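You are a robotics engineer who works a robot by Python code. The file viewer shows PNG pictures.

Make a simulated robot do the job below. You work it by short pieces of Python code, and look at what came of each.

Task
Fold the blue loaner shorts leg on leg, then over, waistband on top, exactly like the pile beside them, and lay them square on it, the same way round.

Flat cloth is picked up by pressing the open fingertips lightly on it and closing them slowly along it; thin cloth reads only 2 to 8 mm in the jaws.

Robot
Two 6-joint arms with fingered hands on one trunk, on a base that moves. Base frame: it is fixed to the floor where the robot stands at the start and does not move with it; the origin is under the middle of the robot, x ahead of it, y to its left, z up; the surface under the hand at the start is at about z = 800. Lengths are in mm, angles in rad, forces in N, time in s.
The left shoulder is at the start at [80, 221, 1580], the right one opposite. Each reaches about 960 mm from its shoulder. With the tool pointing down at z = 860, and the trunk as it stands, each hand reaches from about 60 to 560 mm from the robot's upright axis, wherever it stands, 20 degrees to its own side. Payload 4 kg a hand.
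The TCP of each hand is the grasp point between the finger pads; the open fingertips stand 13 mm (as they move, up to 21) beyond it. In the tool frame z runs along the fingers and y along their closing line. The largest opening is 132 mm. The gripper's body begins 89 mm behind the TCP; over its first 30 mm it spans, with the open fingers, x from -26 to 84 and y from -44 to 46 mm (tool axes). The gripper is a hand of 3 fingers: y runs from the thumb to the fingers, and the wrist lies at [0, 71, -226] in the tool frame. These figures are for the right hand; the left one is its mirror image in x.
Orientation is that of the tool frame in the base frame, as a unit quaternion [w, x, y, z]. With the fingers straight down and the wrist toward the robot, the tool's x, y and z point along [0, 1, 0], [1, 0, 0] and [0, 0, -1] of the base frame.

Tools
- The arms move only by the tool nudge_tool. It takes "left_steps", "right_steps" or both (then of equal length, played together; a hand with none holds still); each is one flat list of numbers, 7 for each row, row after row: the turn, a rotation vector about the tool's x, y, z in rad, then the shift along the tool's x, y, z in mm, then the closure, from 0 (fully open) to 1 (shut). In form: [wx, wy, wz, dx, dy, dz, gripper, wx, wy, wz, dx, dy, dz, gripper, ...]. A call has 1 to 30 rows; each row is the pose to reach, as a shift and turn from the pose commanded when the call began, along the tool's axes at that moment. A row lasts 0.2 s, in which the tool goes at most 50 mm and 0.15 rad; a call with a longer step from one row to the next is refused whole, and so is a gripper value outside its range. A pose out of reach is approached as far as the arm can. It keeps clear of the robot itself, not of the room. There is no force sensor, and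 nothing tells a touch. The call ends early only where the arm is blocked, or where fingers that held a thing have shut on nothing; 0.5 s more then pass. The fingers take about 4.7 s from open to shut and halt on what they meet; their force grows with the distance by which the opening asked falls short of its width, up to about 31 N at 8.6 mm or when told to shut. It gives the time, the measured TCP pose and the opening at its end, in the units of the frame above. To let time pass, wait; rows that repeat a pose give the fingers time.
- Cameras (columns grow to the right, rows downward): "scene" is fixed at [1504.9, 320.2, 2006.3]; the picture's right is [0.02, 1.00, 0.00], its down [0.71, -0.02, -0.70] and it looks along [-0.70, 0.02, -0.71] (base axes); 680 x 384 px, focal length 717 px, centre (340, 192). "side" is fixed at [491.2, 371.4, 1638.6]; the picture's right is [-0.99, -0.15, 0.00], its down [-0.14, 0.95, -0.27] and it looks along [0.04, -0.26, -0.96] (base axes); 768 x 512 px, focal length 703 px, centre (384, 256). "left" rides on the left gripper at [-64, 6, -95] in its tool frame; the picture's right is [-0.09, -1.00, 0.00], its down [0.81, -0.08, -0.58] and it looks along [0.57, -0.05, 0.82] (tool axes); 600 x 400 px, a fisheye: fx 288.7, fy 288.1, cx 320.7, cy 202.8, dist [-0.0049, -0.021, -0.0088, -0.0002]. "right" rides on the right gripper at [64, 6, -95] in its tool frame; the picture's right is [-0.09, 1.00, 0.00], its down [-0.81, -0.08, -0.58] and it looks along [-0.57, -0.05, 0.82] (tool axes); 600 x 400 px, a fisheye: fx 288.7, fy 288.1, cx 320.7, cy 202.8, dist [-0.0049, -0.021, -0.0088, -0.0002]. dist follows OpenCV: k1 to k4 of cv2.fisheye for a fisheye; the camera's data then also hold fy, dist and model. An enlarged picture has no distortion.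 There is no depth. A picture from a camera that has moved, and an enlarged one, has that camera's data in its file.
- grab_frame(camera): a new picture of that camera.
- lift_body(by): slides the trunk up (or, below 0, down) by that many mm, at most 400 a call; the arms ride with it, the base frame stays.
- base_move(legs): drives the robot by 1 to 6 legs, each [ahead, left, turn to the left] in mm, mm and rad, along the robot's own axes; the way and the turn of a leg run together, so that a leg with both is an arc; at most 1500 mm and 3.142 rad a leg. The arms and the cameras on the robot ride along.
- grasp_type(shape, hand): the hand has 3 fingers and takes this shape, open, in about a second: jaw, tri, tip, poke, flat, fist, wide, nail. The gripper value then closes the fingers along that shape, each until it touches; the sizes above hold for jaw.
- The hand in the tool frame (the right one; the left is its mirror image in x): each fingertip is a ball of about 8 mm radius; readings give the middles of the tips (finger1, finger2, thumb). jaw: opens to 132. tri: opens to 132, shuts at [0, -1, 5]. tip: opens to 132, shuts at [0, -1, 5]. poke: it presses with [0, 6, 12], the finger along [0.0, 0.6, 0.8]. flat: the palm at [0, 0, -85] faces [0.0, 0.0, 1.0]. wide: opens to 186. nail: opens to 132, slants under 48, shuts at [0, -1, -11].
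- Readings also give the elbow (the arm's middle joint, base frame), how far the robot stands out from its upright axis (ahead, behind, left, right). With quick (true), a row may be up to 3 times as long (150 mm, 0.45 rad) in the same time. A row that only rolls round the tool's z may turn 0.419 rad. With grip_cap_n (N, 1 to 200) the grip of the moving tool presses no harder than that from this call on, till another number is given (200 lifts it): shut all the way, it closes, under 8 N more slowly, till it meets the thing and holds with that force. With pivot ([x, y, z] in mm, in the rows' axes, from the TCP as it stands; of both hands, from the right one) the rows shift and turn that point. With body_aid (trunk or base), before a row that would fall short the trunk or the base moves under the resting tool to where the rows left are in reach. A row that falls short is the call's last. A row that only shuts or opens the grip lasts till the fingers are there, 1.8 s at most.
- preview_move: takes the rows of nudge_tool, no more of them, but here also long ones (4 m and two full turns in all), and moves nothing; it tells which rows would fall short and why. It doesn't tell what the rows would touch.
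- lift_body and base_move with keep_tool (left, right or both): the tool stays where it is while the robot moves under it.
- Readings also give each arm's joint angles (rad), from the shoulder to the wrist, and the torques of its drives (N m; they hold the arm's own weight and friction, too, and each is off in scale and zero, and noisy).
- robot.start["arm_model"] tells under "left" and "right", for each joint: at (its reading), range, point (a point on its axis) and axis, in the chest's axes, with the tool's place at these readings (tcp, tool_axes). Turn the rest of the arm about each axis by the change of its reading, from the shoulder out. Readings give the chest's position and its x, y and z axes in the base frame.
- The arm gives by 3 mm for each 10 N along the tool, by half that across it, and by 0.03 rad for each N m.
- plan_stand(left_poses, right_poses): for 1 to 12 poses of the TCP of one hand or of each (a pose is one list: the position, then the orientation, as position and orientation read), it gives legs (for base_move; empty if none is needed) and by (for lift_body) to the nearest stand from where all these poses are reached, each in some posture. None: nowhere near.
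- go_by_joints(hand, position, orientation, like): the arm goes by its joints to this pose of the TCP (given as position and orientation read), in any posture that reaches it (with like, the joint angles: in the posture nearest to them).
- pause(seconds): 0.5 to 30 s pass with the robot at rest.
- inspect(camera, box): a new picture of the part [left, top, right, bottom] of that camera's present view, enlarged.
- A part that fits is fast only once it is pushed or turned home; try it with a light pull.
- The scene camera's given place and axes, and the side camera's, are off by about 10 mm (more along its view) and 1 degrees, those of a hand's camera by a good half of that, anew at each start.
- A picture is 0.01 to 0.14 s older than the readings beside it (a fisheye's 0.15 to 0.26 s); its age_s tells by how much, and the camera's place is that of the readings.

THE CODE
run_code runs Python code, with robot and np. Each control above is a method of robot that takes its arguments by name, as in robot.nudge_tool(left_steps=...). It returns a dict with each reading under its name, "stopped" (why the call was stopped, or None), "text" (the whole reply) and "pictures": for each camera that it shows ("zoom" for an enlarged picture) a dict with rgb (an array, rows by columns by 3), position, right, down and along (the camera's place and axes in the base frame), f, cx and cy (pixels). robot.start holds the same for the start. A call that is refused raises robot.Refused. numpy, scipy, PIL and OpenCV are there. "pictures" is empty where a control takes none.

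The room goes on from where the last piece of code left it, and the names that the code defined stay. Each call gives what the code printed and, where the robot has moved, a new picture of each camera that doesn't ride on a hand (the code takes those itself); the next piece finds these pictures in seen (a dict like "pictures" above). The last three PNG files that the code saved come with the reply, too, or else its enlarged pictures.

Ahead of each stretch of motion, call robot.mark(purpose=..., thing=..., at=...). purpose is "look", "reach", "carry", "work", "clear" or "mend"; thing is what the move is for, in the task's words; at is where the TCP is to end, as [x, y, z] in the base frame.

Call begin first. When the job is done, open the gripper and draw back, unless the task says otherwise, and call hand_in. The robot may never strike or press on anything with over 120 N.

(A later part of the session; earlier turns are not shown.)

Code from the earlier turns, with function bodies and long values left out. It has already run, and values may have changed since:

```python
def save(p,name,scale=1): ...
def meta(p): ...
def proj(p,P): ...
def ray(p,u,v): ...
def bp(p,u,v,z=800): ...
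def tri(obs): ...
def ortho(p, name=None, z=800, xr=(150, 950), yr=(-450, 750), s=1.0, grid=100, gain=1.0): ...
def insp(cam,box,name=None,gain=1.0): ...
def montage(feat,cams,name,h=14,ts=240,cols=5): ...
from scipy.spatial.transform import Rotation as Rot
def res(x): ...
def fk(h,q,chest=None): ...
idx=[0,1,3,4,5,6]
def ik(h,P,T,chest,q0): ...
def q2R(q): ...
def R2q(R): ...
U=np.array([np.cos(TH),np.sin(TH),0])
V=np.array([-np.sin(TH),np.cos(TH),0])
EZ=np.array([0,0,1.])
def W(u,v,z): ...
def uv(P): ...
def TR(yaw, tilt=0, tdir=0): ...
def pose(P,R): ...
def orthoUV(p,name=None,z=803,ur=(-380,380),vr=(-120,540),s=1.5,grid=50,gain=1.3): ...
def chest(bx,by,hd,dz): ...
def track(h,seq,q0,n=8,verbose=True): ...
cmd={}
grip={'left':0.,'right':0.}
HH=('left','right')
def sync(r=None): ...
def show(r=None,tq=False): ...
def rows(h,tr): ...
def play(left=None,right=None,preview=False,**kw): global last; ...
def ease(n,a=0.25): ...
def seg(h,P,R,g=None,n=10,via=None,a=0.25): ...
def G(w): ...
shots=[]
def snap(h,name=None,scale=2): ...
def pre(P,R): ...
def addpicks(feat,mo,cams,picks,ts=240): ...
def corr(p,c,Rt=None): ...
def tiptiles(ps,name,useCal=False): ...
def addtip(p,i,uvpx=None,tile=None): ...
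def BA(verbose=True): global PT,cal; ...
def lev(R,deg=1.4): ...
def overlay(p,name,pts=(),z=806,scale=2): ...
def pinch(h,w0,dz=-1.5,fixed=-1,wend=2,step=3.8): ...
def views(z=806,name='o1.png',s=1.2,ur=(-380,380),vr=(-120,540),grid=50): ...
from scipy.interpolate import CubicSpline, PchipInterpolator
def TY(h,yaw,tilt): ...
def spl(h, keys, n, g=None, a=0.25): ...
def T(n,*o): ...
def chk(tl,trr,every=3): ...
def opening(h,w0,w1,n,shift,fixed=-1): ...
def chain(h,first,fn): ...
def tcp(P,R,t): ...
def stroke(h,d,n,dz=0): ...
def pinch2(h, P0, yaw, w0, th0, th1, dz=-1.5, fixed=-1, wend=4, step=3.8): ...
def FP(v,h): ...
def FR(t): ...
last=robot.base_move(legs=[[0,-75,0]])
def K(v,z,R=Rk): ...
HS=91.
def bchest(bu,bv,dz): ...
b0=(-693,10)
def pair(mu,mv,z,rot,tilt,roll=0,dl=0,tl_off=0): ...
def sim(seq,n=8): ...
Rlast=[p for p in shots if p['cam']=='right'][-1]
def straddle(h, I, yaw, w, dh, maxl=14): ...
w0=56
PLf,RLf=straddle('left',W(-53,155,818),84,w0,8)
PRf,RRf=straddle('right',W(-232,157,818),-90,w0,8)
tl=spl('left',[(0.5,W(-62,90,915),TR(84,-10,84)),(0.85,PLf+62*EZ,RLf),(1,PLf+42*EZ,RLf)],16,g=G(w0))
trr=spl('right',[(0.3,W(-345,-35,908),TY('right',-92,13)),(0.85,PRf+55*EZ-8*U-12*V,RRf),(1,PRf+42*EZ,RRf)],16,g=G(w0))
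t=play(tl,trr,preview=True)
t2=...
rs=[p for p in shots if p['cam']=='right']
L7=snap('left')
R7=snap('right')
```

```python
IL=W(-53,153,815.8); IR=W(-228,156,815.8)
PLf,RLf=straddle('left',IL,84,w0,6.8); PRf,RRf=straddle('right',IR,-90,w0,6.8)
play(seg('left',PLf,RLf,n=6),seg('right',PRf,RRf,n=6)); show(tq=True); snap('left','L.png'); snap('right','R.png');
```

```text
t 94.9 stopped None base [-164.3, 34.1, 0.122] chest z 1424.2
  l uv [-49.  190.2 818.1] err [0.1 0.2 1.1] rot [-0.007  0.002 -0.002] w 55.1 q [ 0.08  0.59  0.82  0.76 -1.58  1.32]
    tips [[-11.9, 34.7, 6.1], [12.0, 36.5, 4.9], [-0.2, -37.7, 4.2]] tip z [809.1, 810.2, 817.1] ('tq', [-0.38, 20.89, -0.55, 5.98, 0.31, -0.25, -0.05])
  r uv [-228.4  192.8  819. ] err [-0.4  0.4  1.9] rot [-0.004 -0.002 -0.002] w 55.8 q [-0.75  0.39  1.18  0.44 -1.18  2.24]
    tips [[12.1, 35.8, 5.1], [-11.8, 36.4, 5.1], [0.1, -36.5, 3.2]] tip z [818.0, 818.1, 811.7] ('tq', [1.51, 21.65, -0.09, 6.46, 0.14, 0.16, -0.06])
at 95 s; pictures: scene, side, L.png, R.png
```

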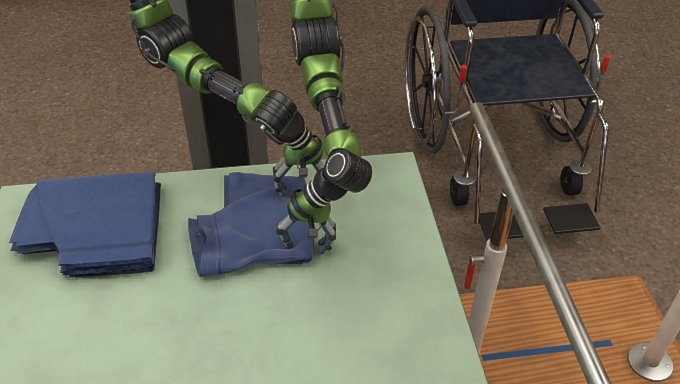

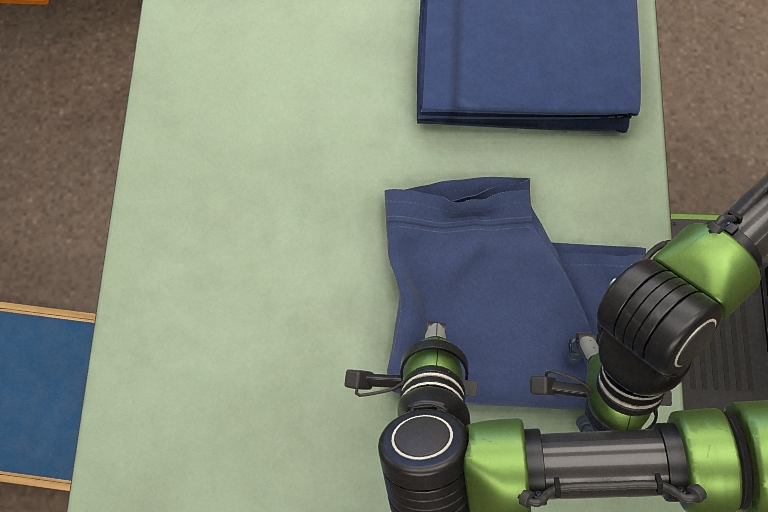

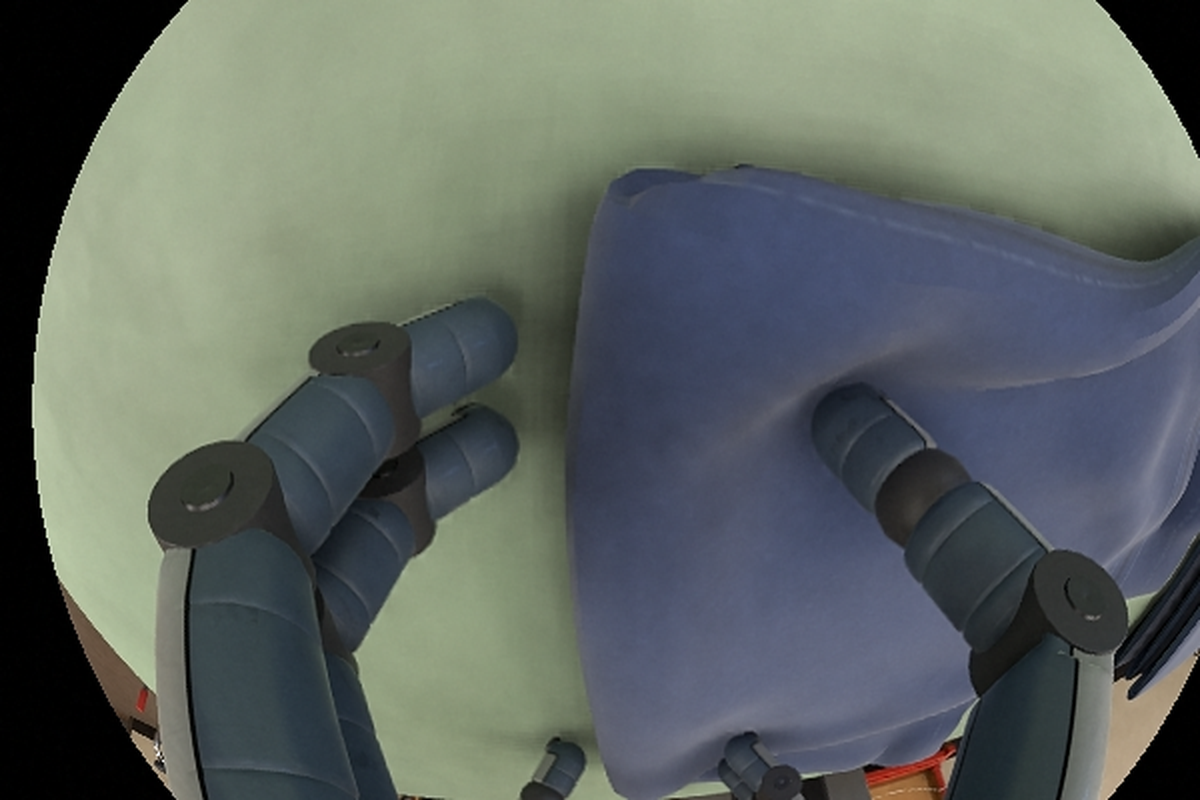

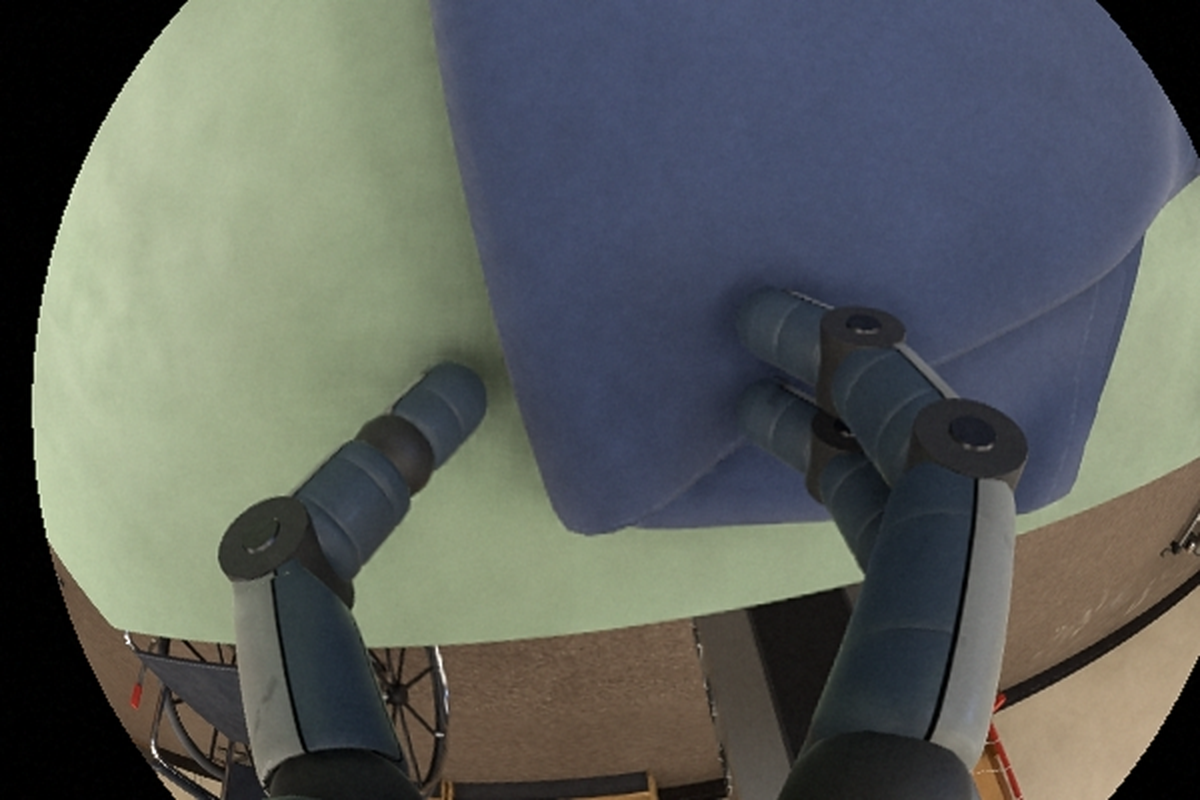

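```python
ws=[(w,G(w)) for w in np.linspace(w0,18,11)[1:]]+[(14,1.),(11,1.),(11,1.)]
tl=[(*straddle('left',IL-0.5*EZ,84,w,6.2,11),g) for w,g in ws]; trr=[(*straddle('right',IR,-90,w,8.3,13),g) for w,g in ws]
robot.mark(purpose='reach',thing='fold of the folded shorts',at=[float(a) for a in trr[-1][0]])
play(tl,trr); show(tq=True); snap('left','L.png'); snap('right','R.png'); Za=insp('scene',[180,140,370,290],'a.png',1.3)
```

```text
t 97.9 stopped None base [-164.3, 34.1, 0.122] chest z 1424.2
  l uv [-50.5 169.5 818.5] err [0.8 1.7 1.8] rot [-0.    -0.001  0.   ] w 16.8 q [ 0.07  0.6   0.76  0.86 -1.57  1.3 ]
    tips [[-12.6, 11.5, 2.9], [11.8, 10.6, 2.9], [-0.1, -10.5, -0.1]] tip z [813.6, 813.7, 820.5] ('tq', [-1.66, 19.32, 0.5, 5.56, 0.53, 0.01, -0.2])
  r uv [-228.   171.9  820.3] err [-0.2  1.5  2.4] rot [-0.002 -0.005 -0.001] w 18.8 q [-0.76  0.4   1.18  0.35 -1.25  2.28]
    tips [[12.1, 12.2, 2.8], [-11.6, 12.9, 3.1], [0.3, -10.8, 0.7]] tip z [820.4, 820.2, 817.2] ('tq', [1.05, 18.57, -0.01, 6.0, 0.33, -0.32, -0.08])
at 98 s; pictures: scene, side, L.png, R.png, a.png
```

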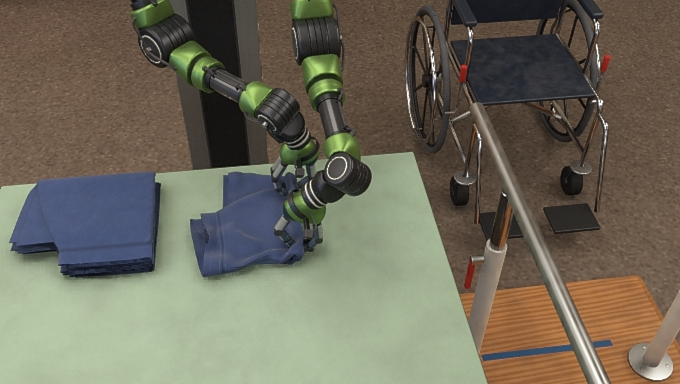

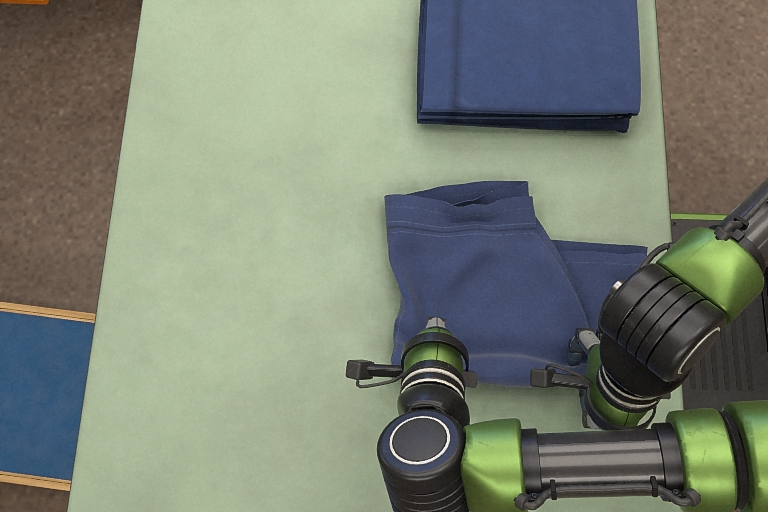

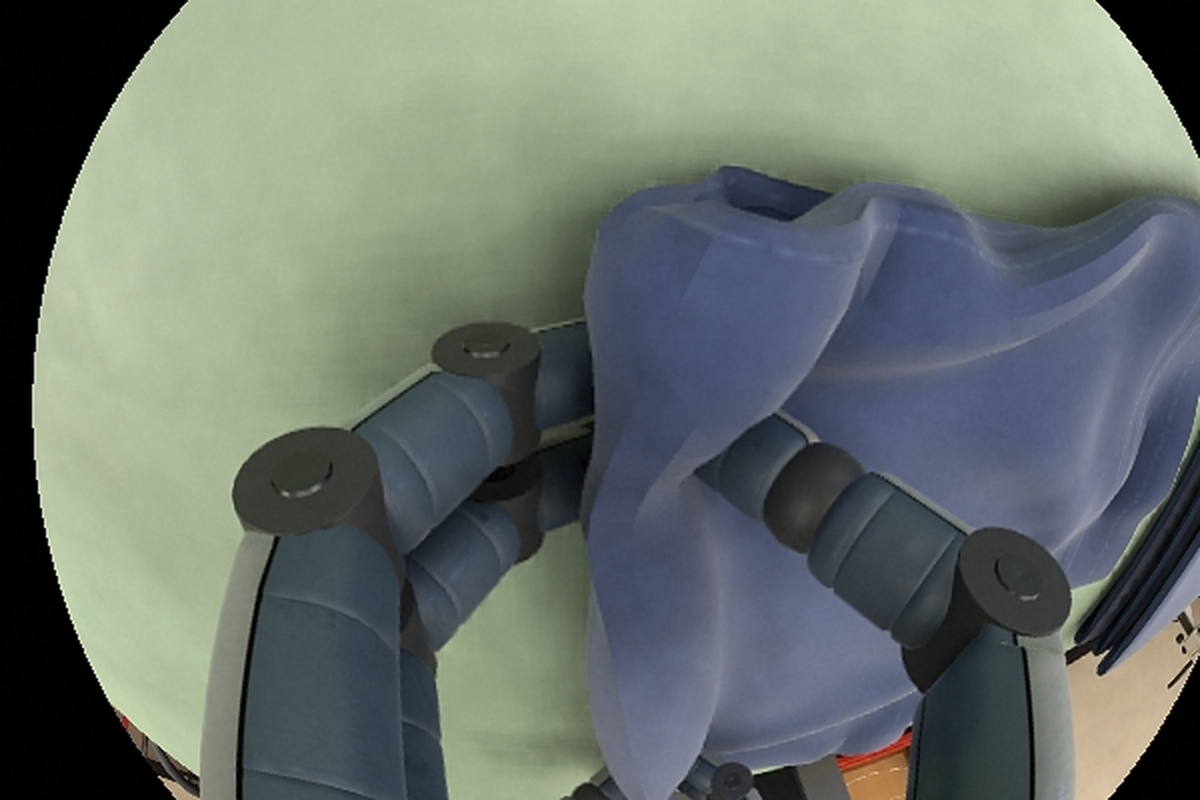

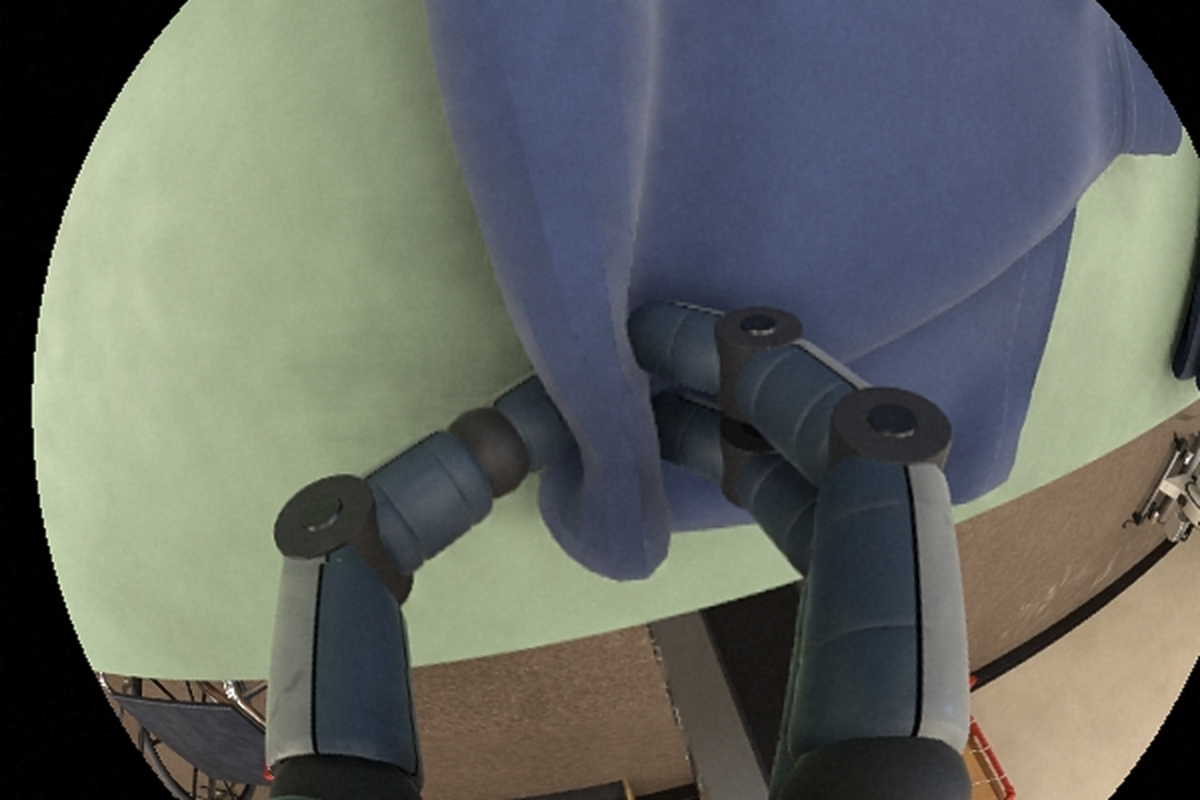

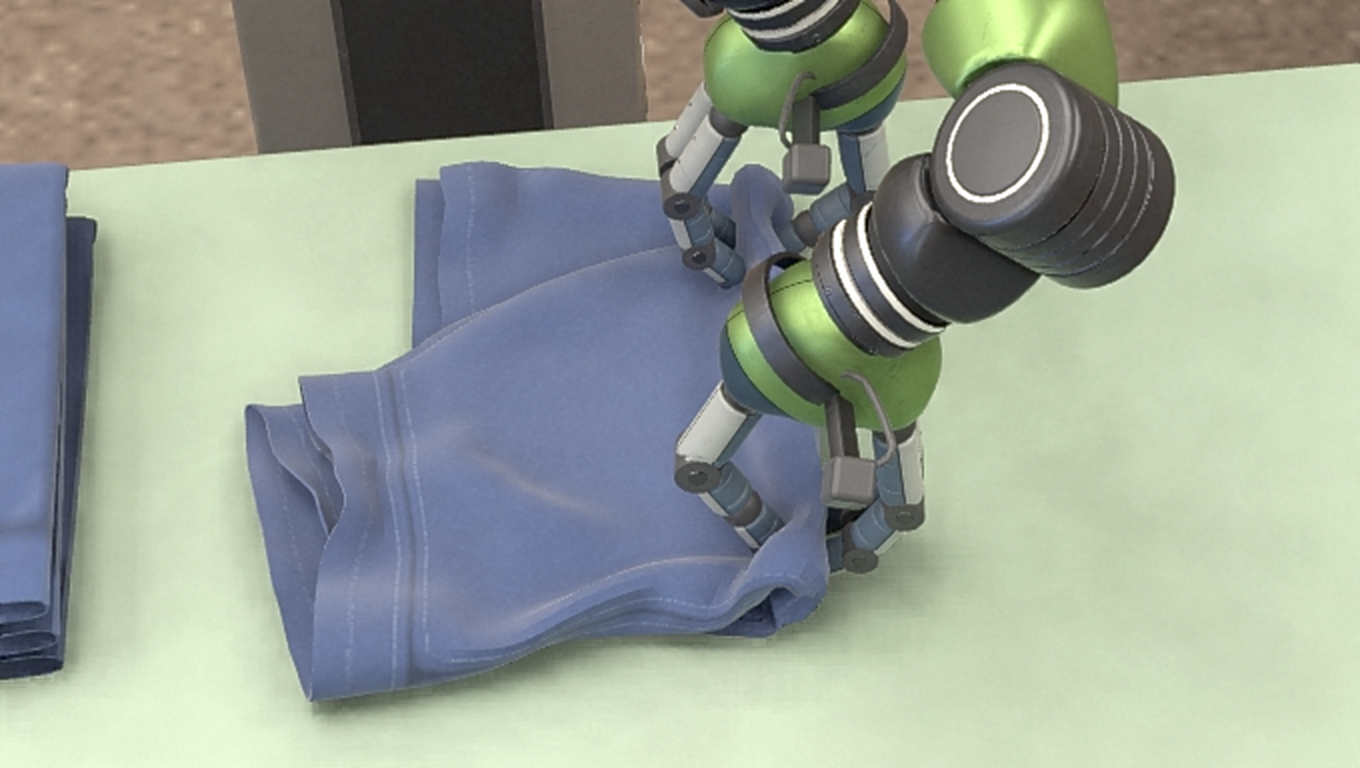

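```python
HS=89.
def ptraj(keys,n,a=0.25):
    ts=[k[0] for k in keys]; cs=PchipInterpolator(ts,np.array([k[1:] for k in keys],float))
    l=[];r=[]
    for s in np.clip(ease(n,a),0,1):
        (PL,RL),(PR,RR)=pair(*cs(s)); l.append((PL,RL,grip['left'])); r.append((PR,RR,grip['right']))
    return l,r
k0=(-139.4,169.3,818,-0.8,13,0,-5.2,-2)
(a,b),(c,d)=pair(*k0); print(np.round(a-cmd['left'][0],1),np.round(c-cmd['right'][0],1),Rot.from_matrix(b@cmd['left'][1].T).magnitude(),Rot.from_matrix(d@cmd['right'][1].T).magnitude())
k1=(-135,125,935,6,16,6,-6,-2)
tl,trr=ptraj([(0,*k0),(0.35,-139,165,858,0,13,1,-5.5,-2),(1,*k1)],10)
chk(tl,trr); t=play(tl,trr,preview=True); print(t[:300])
if t.startswith('every'):
    robot.mark(purpose='carry',thing='folded blue loaner shorts onto the pile',at=[float(a) for a in W(-265,-367,875)])
    play(tl,trr); show(); snap('left','L.png'); snap('right','R.png'); Za=insp('scene',[150,110,370,290],'a.png',1.3)
```

```text
[1.  0.3 1.3] [-0.4  0.1  0.1] 0.012217304763960258 0.013962634015954635
left err 0.0 min [ 0.04  0.47  0.71  0.87 -1.68  1.28] max [ 0.08  0.63  1.3   0.95 -1.57  1.62] step 0.09 elbow [-410.2  242.9 1106.9] zmin 1107 wrist [ -67.6  257.5 1135.5]
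right err 0.0 min [-0.75  0.31  1.16  0.27 -1.62  2.22] max [-0.71  0.41  1.64  0.35 -1.25  2.3 ] step 0.07 elbow [-497.8 -108.3 1079.3] zmin 1079 wrist [-247.7  110.  1170.1]
every row is in reach
left fingertips at the last pose, as now bent (base frame): [[474.0, 246.0, 930.0], [450.0, 243.0, 928.0], [463.0, 225.0, 937.0]]
right fingertips at the last pose, as now bent (base frame): [[303.0, 186.0, 937.0], [280.0, 180.0, 935.0], [287.0, 205.0, 932.0]]
t 100.3 stopped None base [-164.3, 34.1, 0.122] chest z 1424.1
  l uv [-47.  134.7 934.1] err [-0.5  0.3 -0.9] rot [ 0.001  0.004 -0.005] w 14.9 q [ 0.04  0.45  1.33  0.95 -1.67  1.63]
    tips [[-12.8, 8.8, 3.6], [11.6, 10.4, 3.0], [-0.1, -10.5, -0.1]] tip z [929.8, 927.5, 936.7] 
  r uv [-223.3  116.   934.7] err [ 0.1  0.3 -0.3] rot [ 0.002 -0.003 -0.001] w 15.8 q [-0.72  0.3   1.66  0.27 -1.62  2.23]
    tips [[12.2, 12.0, 3.7], [-11.6, 12.0, 3.9], [-0.1, -7.9, 0.4]] tip z [935.9, 933.1, 932.1]
at 100 s; pictures: scene, side, L.png, R.png, a.png
```

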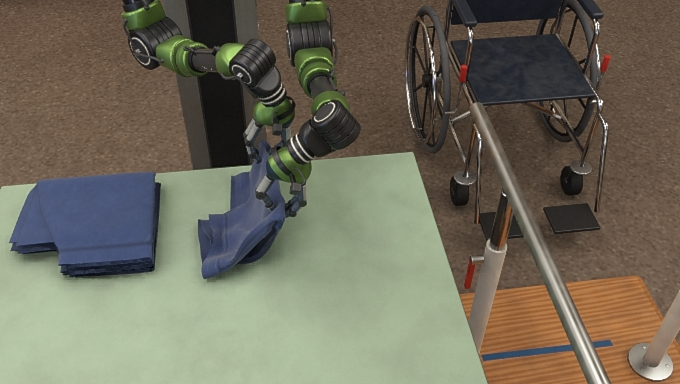

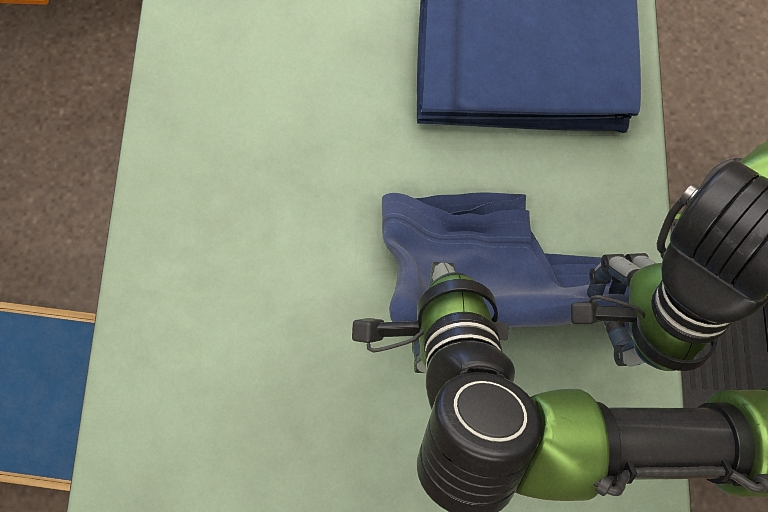

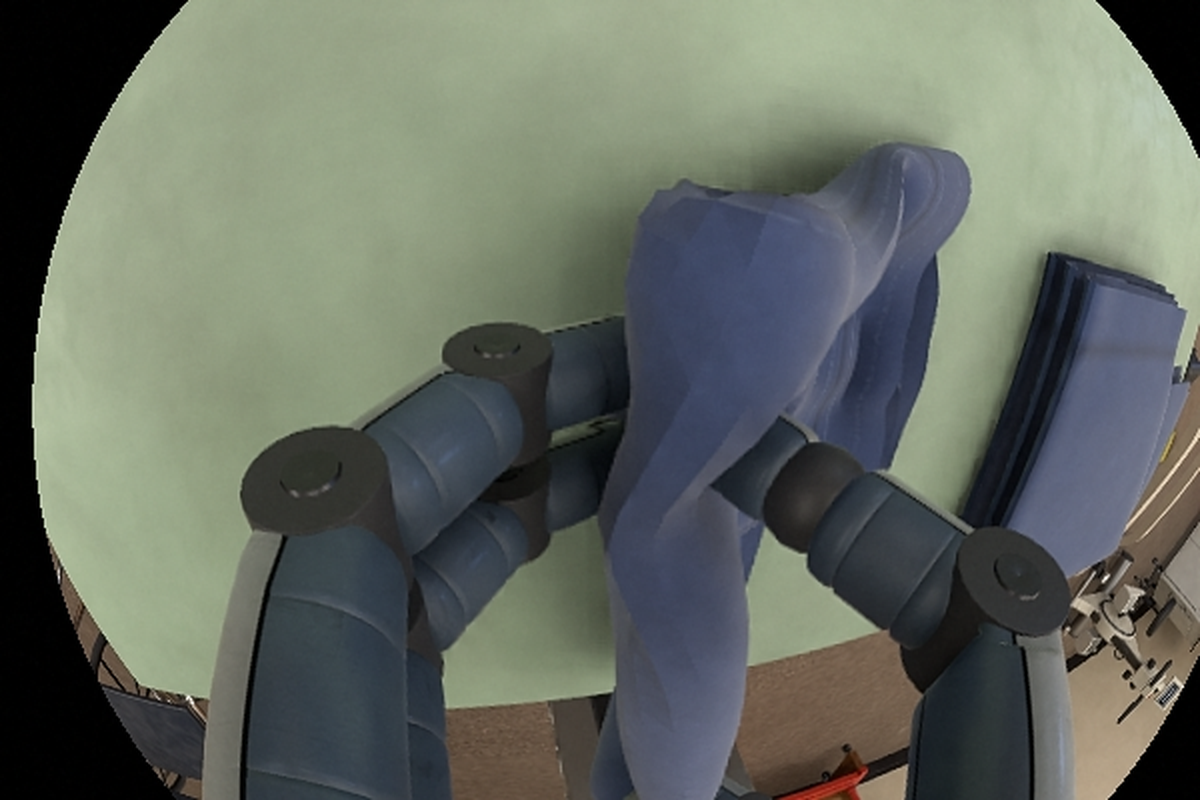

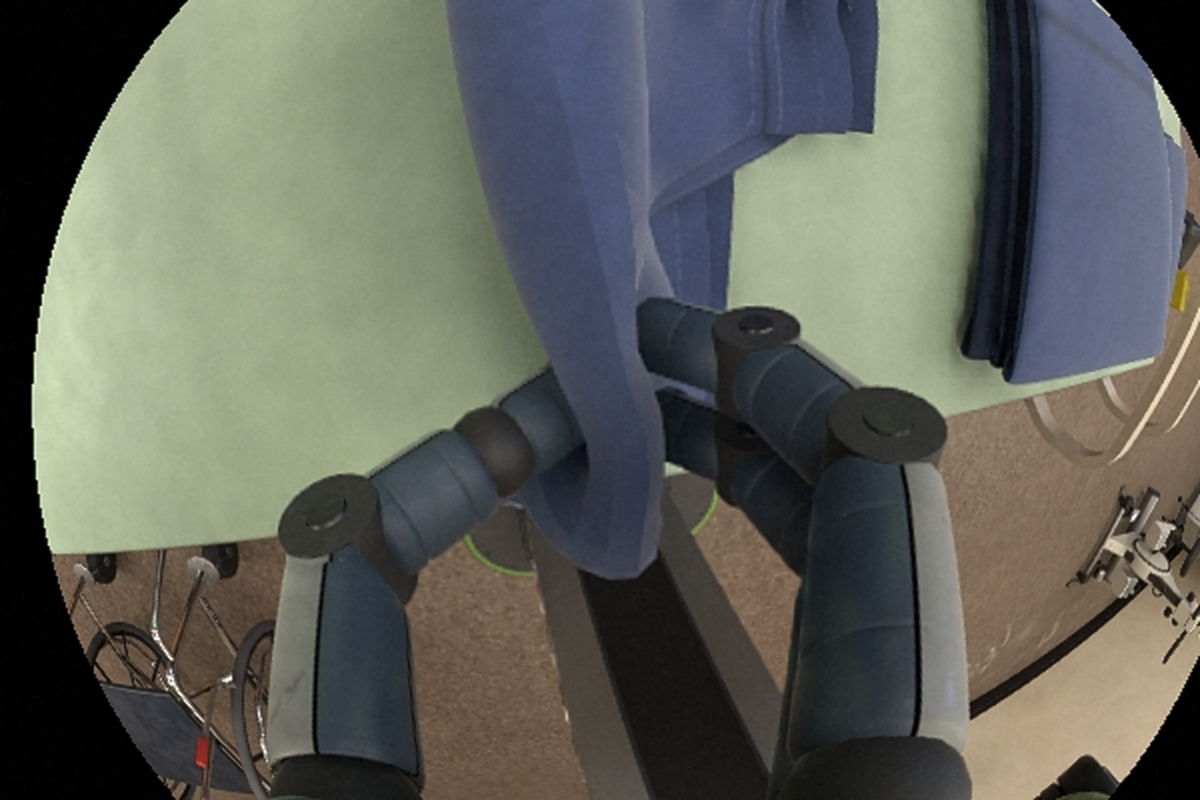

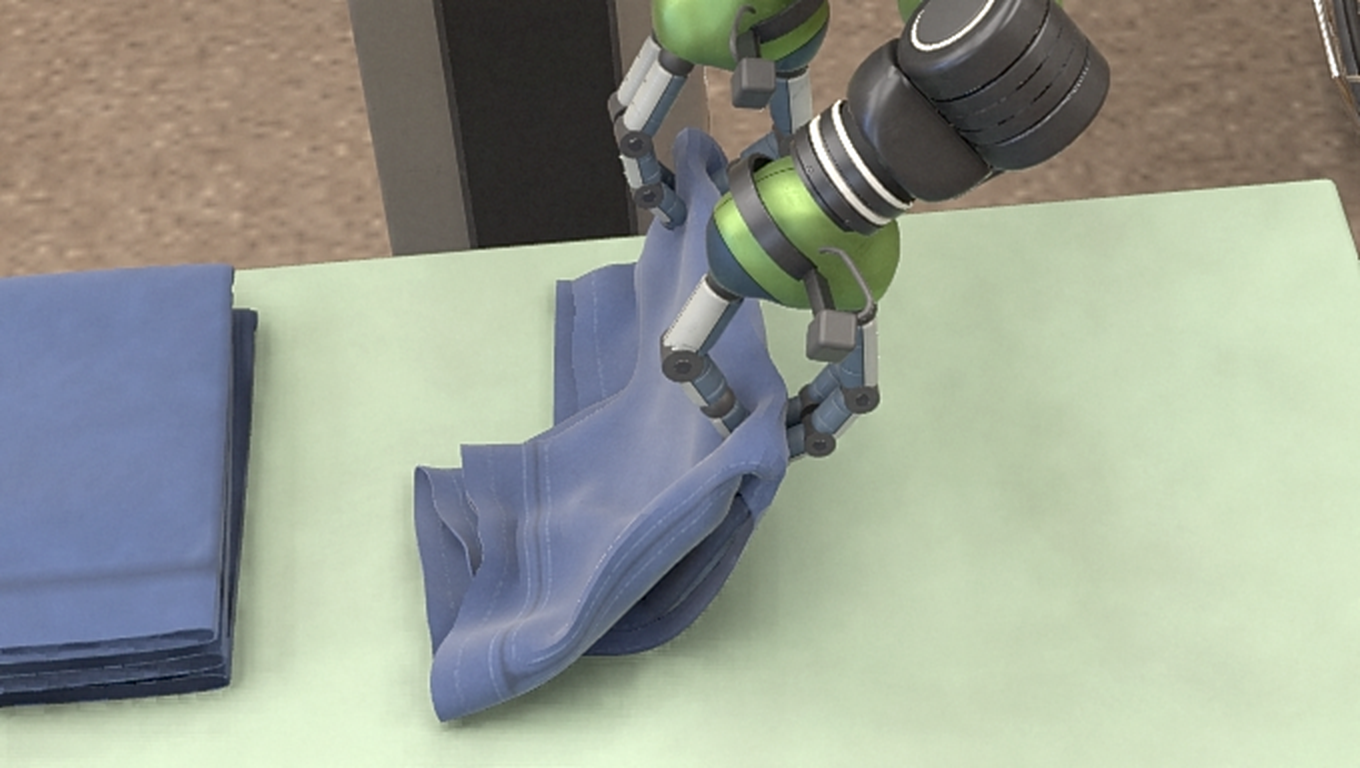

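```python
last=robot.lift_body(by=130); sync(); show()
k2=(-135,125,1064,6,16,6,-6,-2)
k3=(-5,132,1115,89.3,42,0,-18,-10)
tl,trr=ptraj([(0,*k2),(0.5,-80,126,1095,46,30,11,-11,-5),(1,*k3)],20)
chk(tl,trr); t=play(tl,trr,preview=True); print(t[:300])
if t.startswith('every'):
    play(tl,trr); show(); snap('left','L.png'); snap('right','R.png'); Za=insp('scene',[130,90,370,290],'a.png',1.3)
```

```text
t 102.5 stopped None base [-164.3, 34.1, 0.122] chest z 1554.1
  l uv [ -47.1  134.2 1063.5] err [0. 0. 0.] rot [0. 0. 0.] w 14.5 q [ 0.04  0.45  1.33  0.95 -1.67  1.62]
    tips [[-12.8, 8.8, 3.6], [11.6, 10.4, 3.0], [-0.1, -10.5, -0.1]] tip z [1059.2, 1056.9, 1066.1] 
  r uv [-223.5  116.1 1063.9] err [0. 0. 0.] rot [0. 0. 0.] w 15.8 q [-0.72  0.3   1.66  0.27 -1.62  2.23]
    tips [[12.2, 12.0, 3.7], [-11.6, 12.0, 3.9], [-0.1, -7.9, 0.4]] tip z [1065.1, 1062.3, 1061.3] 
left err 0.0 min [ 0.04  0.18  1.3   0.6  -1.65  1.62] max [ 0.19  0.46  1.72  1.11 -0.77  2.55] step 0.12 elbow [-507.7  244.5 1192.3] zmin 1192 wrist [-173.9  278.6 1268.7]
right err 0.0 min [-0.72  0.31  1.34 -0.03 -1.88  0.47] max [-0.46  0.55  1.65  0.27 -1.63  2.21] step 0.13 elbow [-405.2 -105.6 1255.5] zmin 1209 wrist [-104.4   44.2 1330. ]
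every row is in reach
left fingertips at the last pose, as now bent (base frame): [[491.0, 339.0, 1109.0], [486.0, 316.0, 1108.0], [503.0, 324.0, 1122.0]]
right fingertips at the last pose, as now bent (base frame): [[524.0, 162.0, 1121.0], [526.0, 139.0, 1121.0], [508.0, 149.0, 1111.0]]
t 107.4 stopped None base [-164.3, 34.1, 0.122] chest z 1554.0
  l uv [  -3.5  220.9 1116.1] err [ 0.5 -0.1  1.1] rot [ 0.003 -0.005  0.004] w 13.9 q [ 0.1   0.17  1.75  0.59 -0.77  2.55]
    tips [[-12.8, 8.8, 3.6], [11.6, 10.4, 3.0], [0.5, -8.9, 0.8]] tip z [1108.4, 1108.0, 1120.2] 
  r uv [  -5.7   44.  1116.3] err [0.2 1.  1.3] rot [0.001 0.004 0.005] w 15.2 q [-0.46  0.55  1.37 -0.02 -1.88  0.47]
    tips [[12.2, 12.0, 3.7], [-11.6, 12.0, 3.9], [0.5, -8.7, -1.6]] tip z [1121.5, 1121.4, 1111.7]
at 108 s; pictures: scene, side, L.png, R.png, a.png
```

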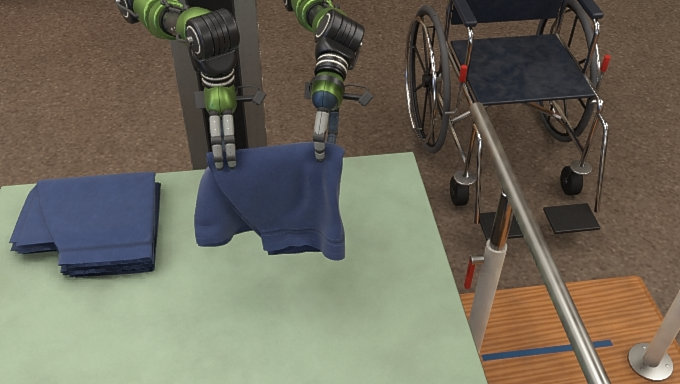

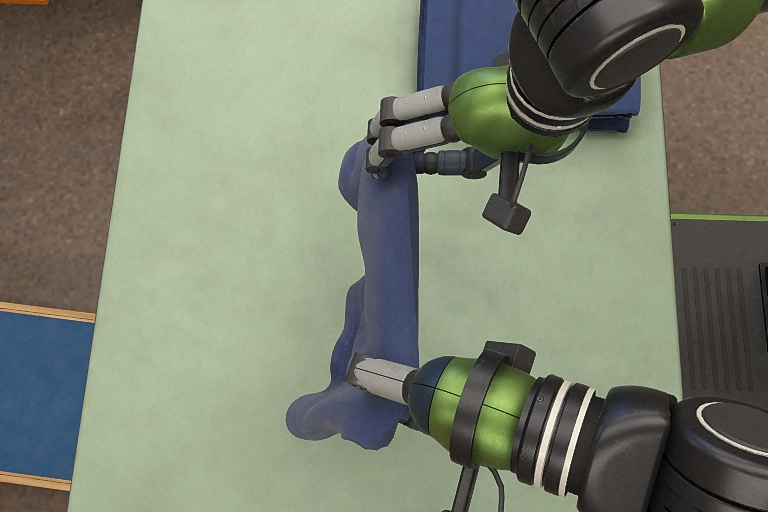

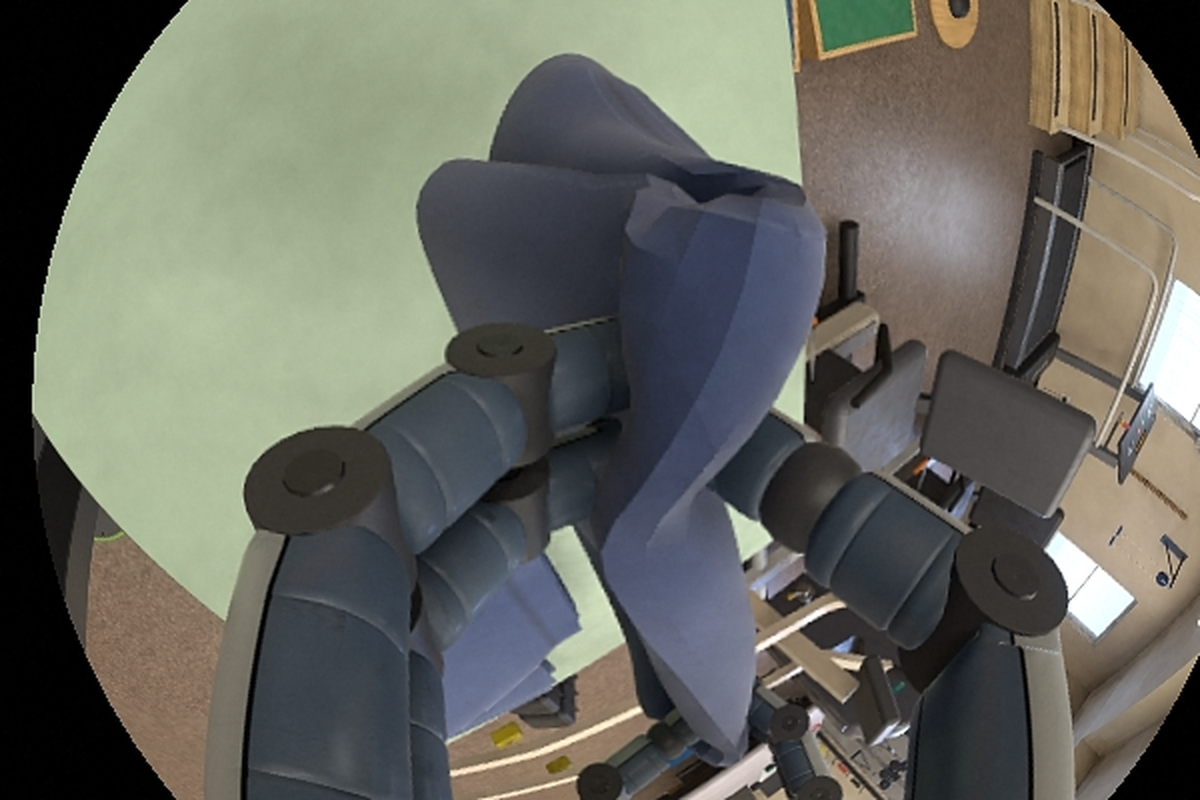

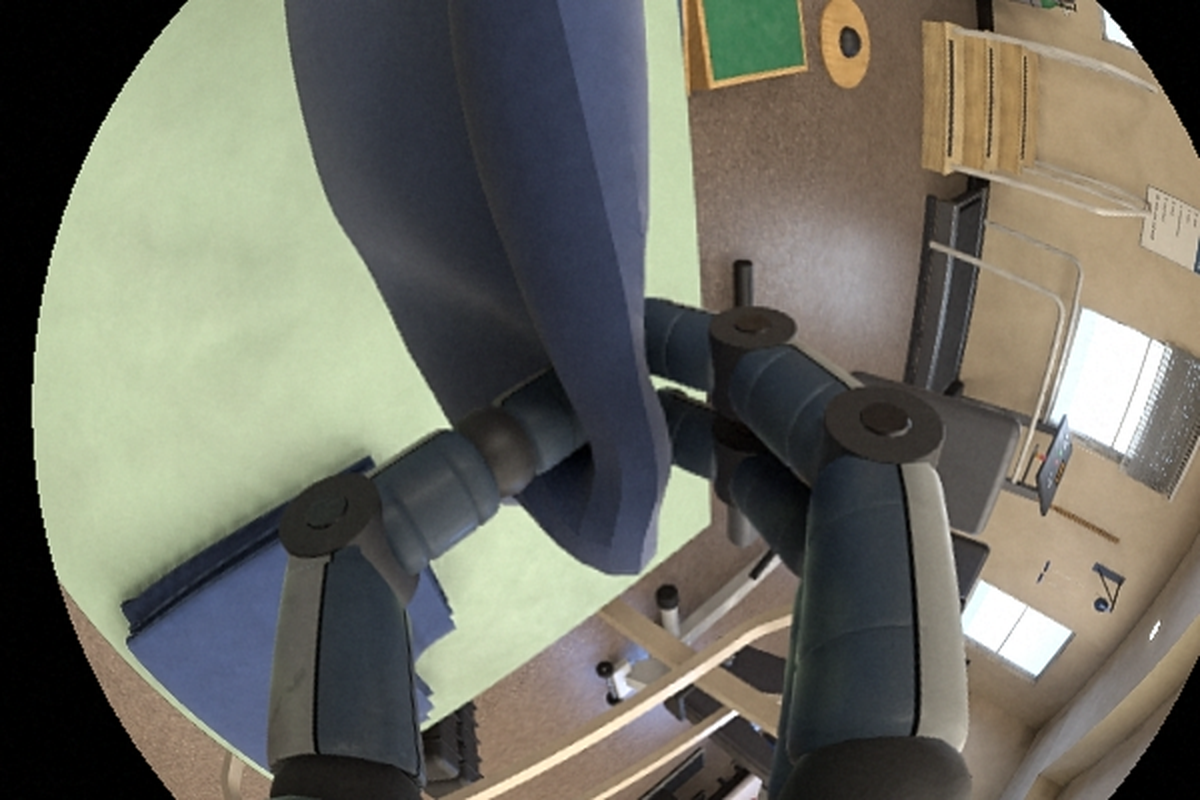

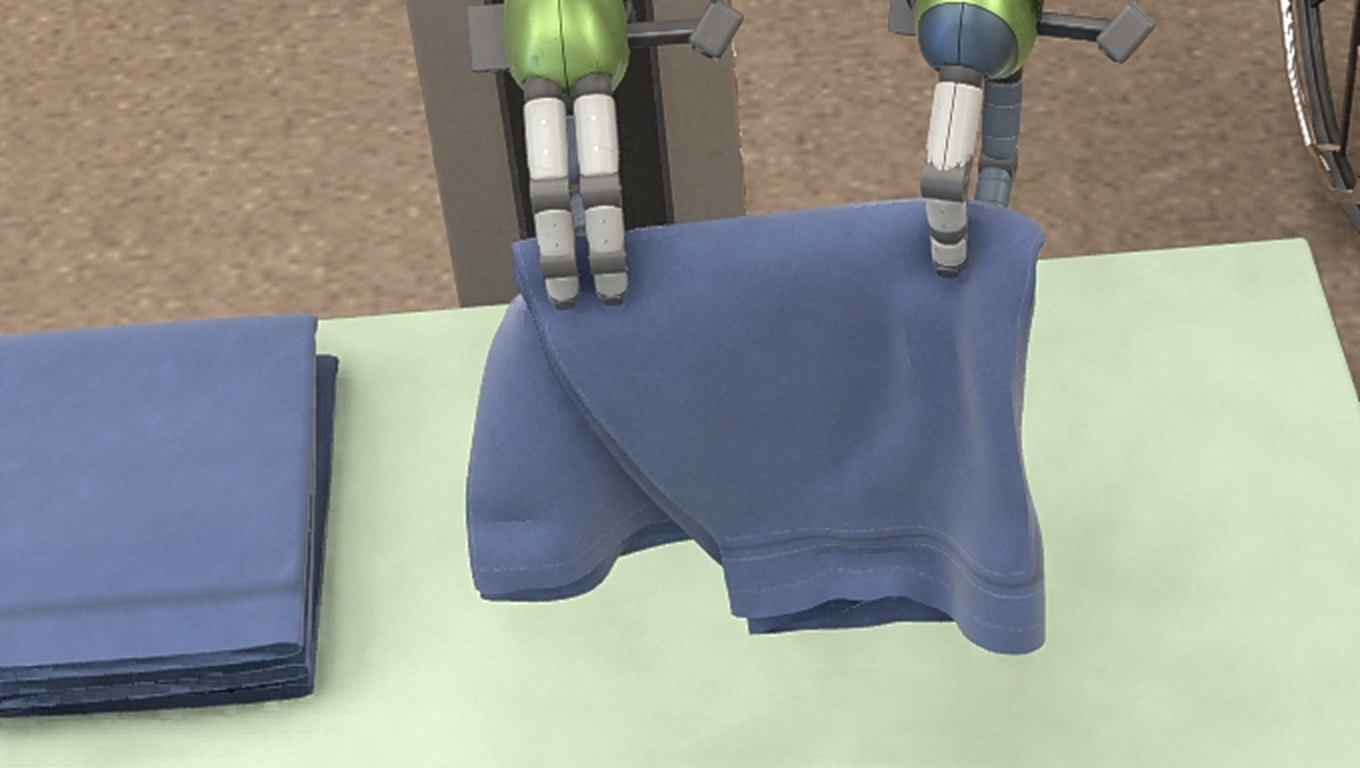

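```python
Zb=insp('scene',[185,135,355,270],'a.png',1.6); Zs=insp('side',[260,120,460,470],'b.png',1.6); Zl=insp('left',[190,10,420,190],'c.png',1.6)
```

```text
at 108 s; pictures: a.png, b.png, c.png
```

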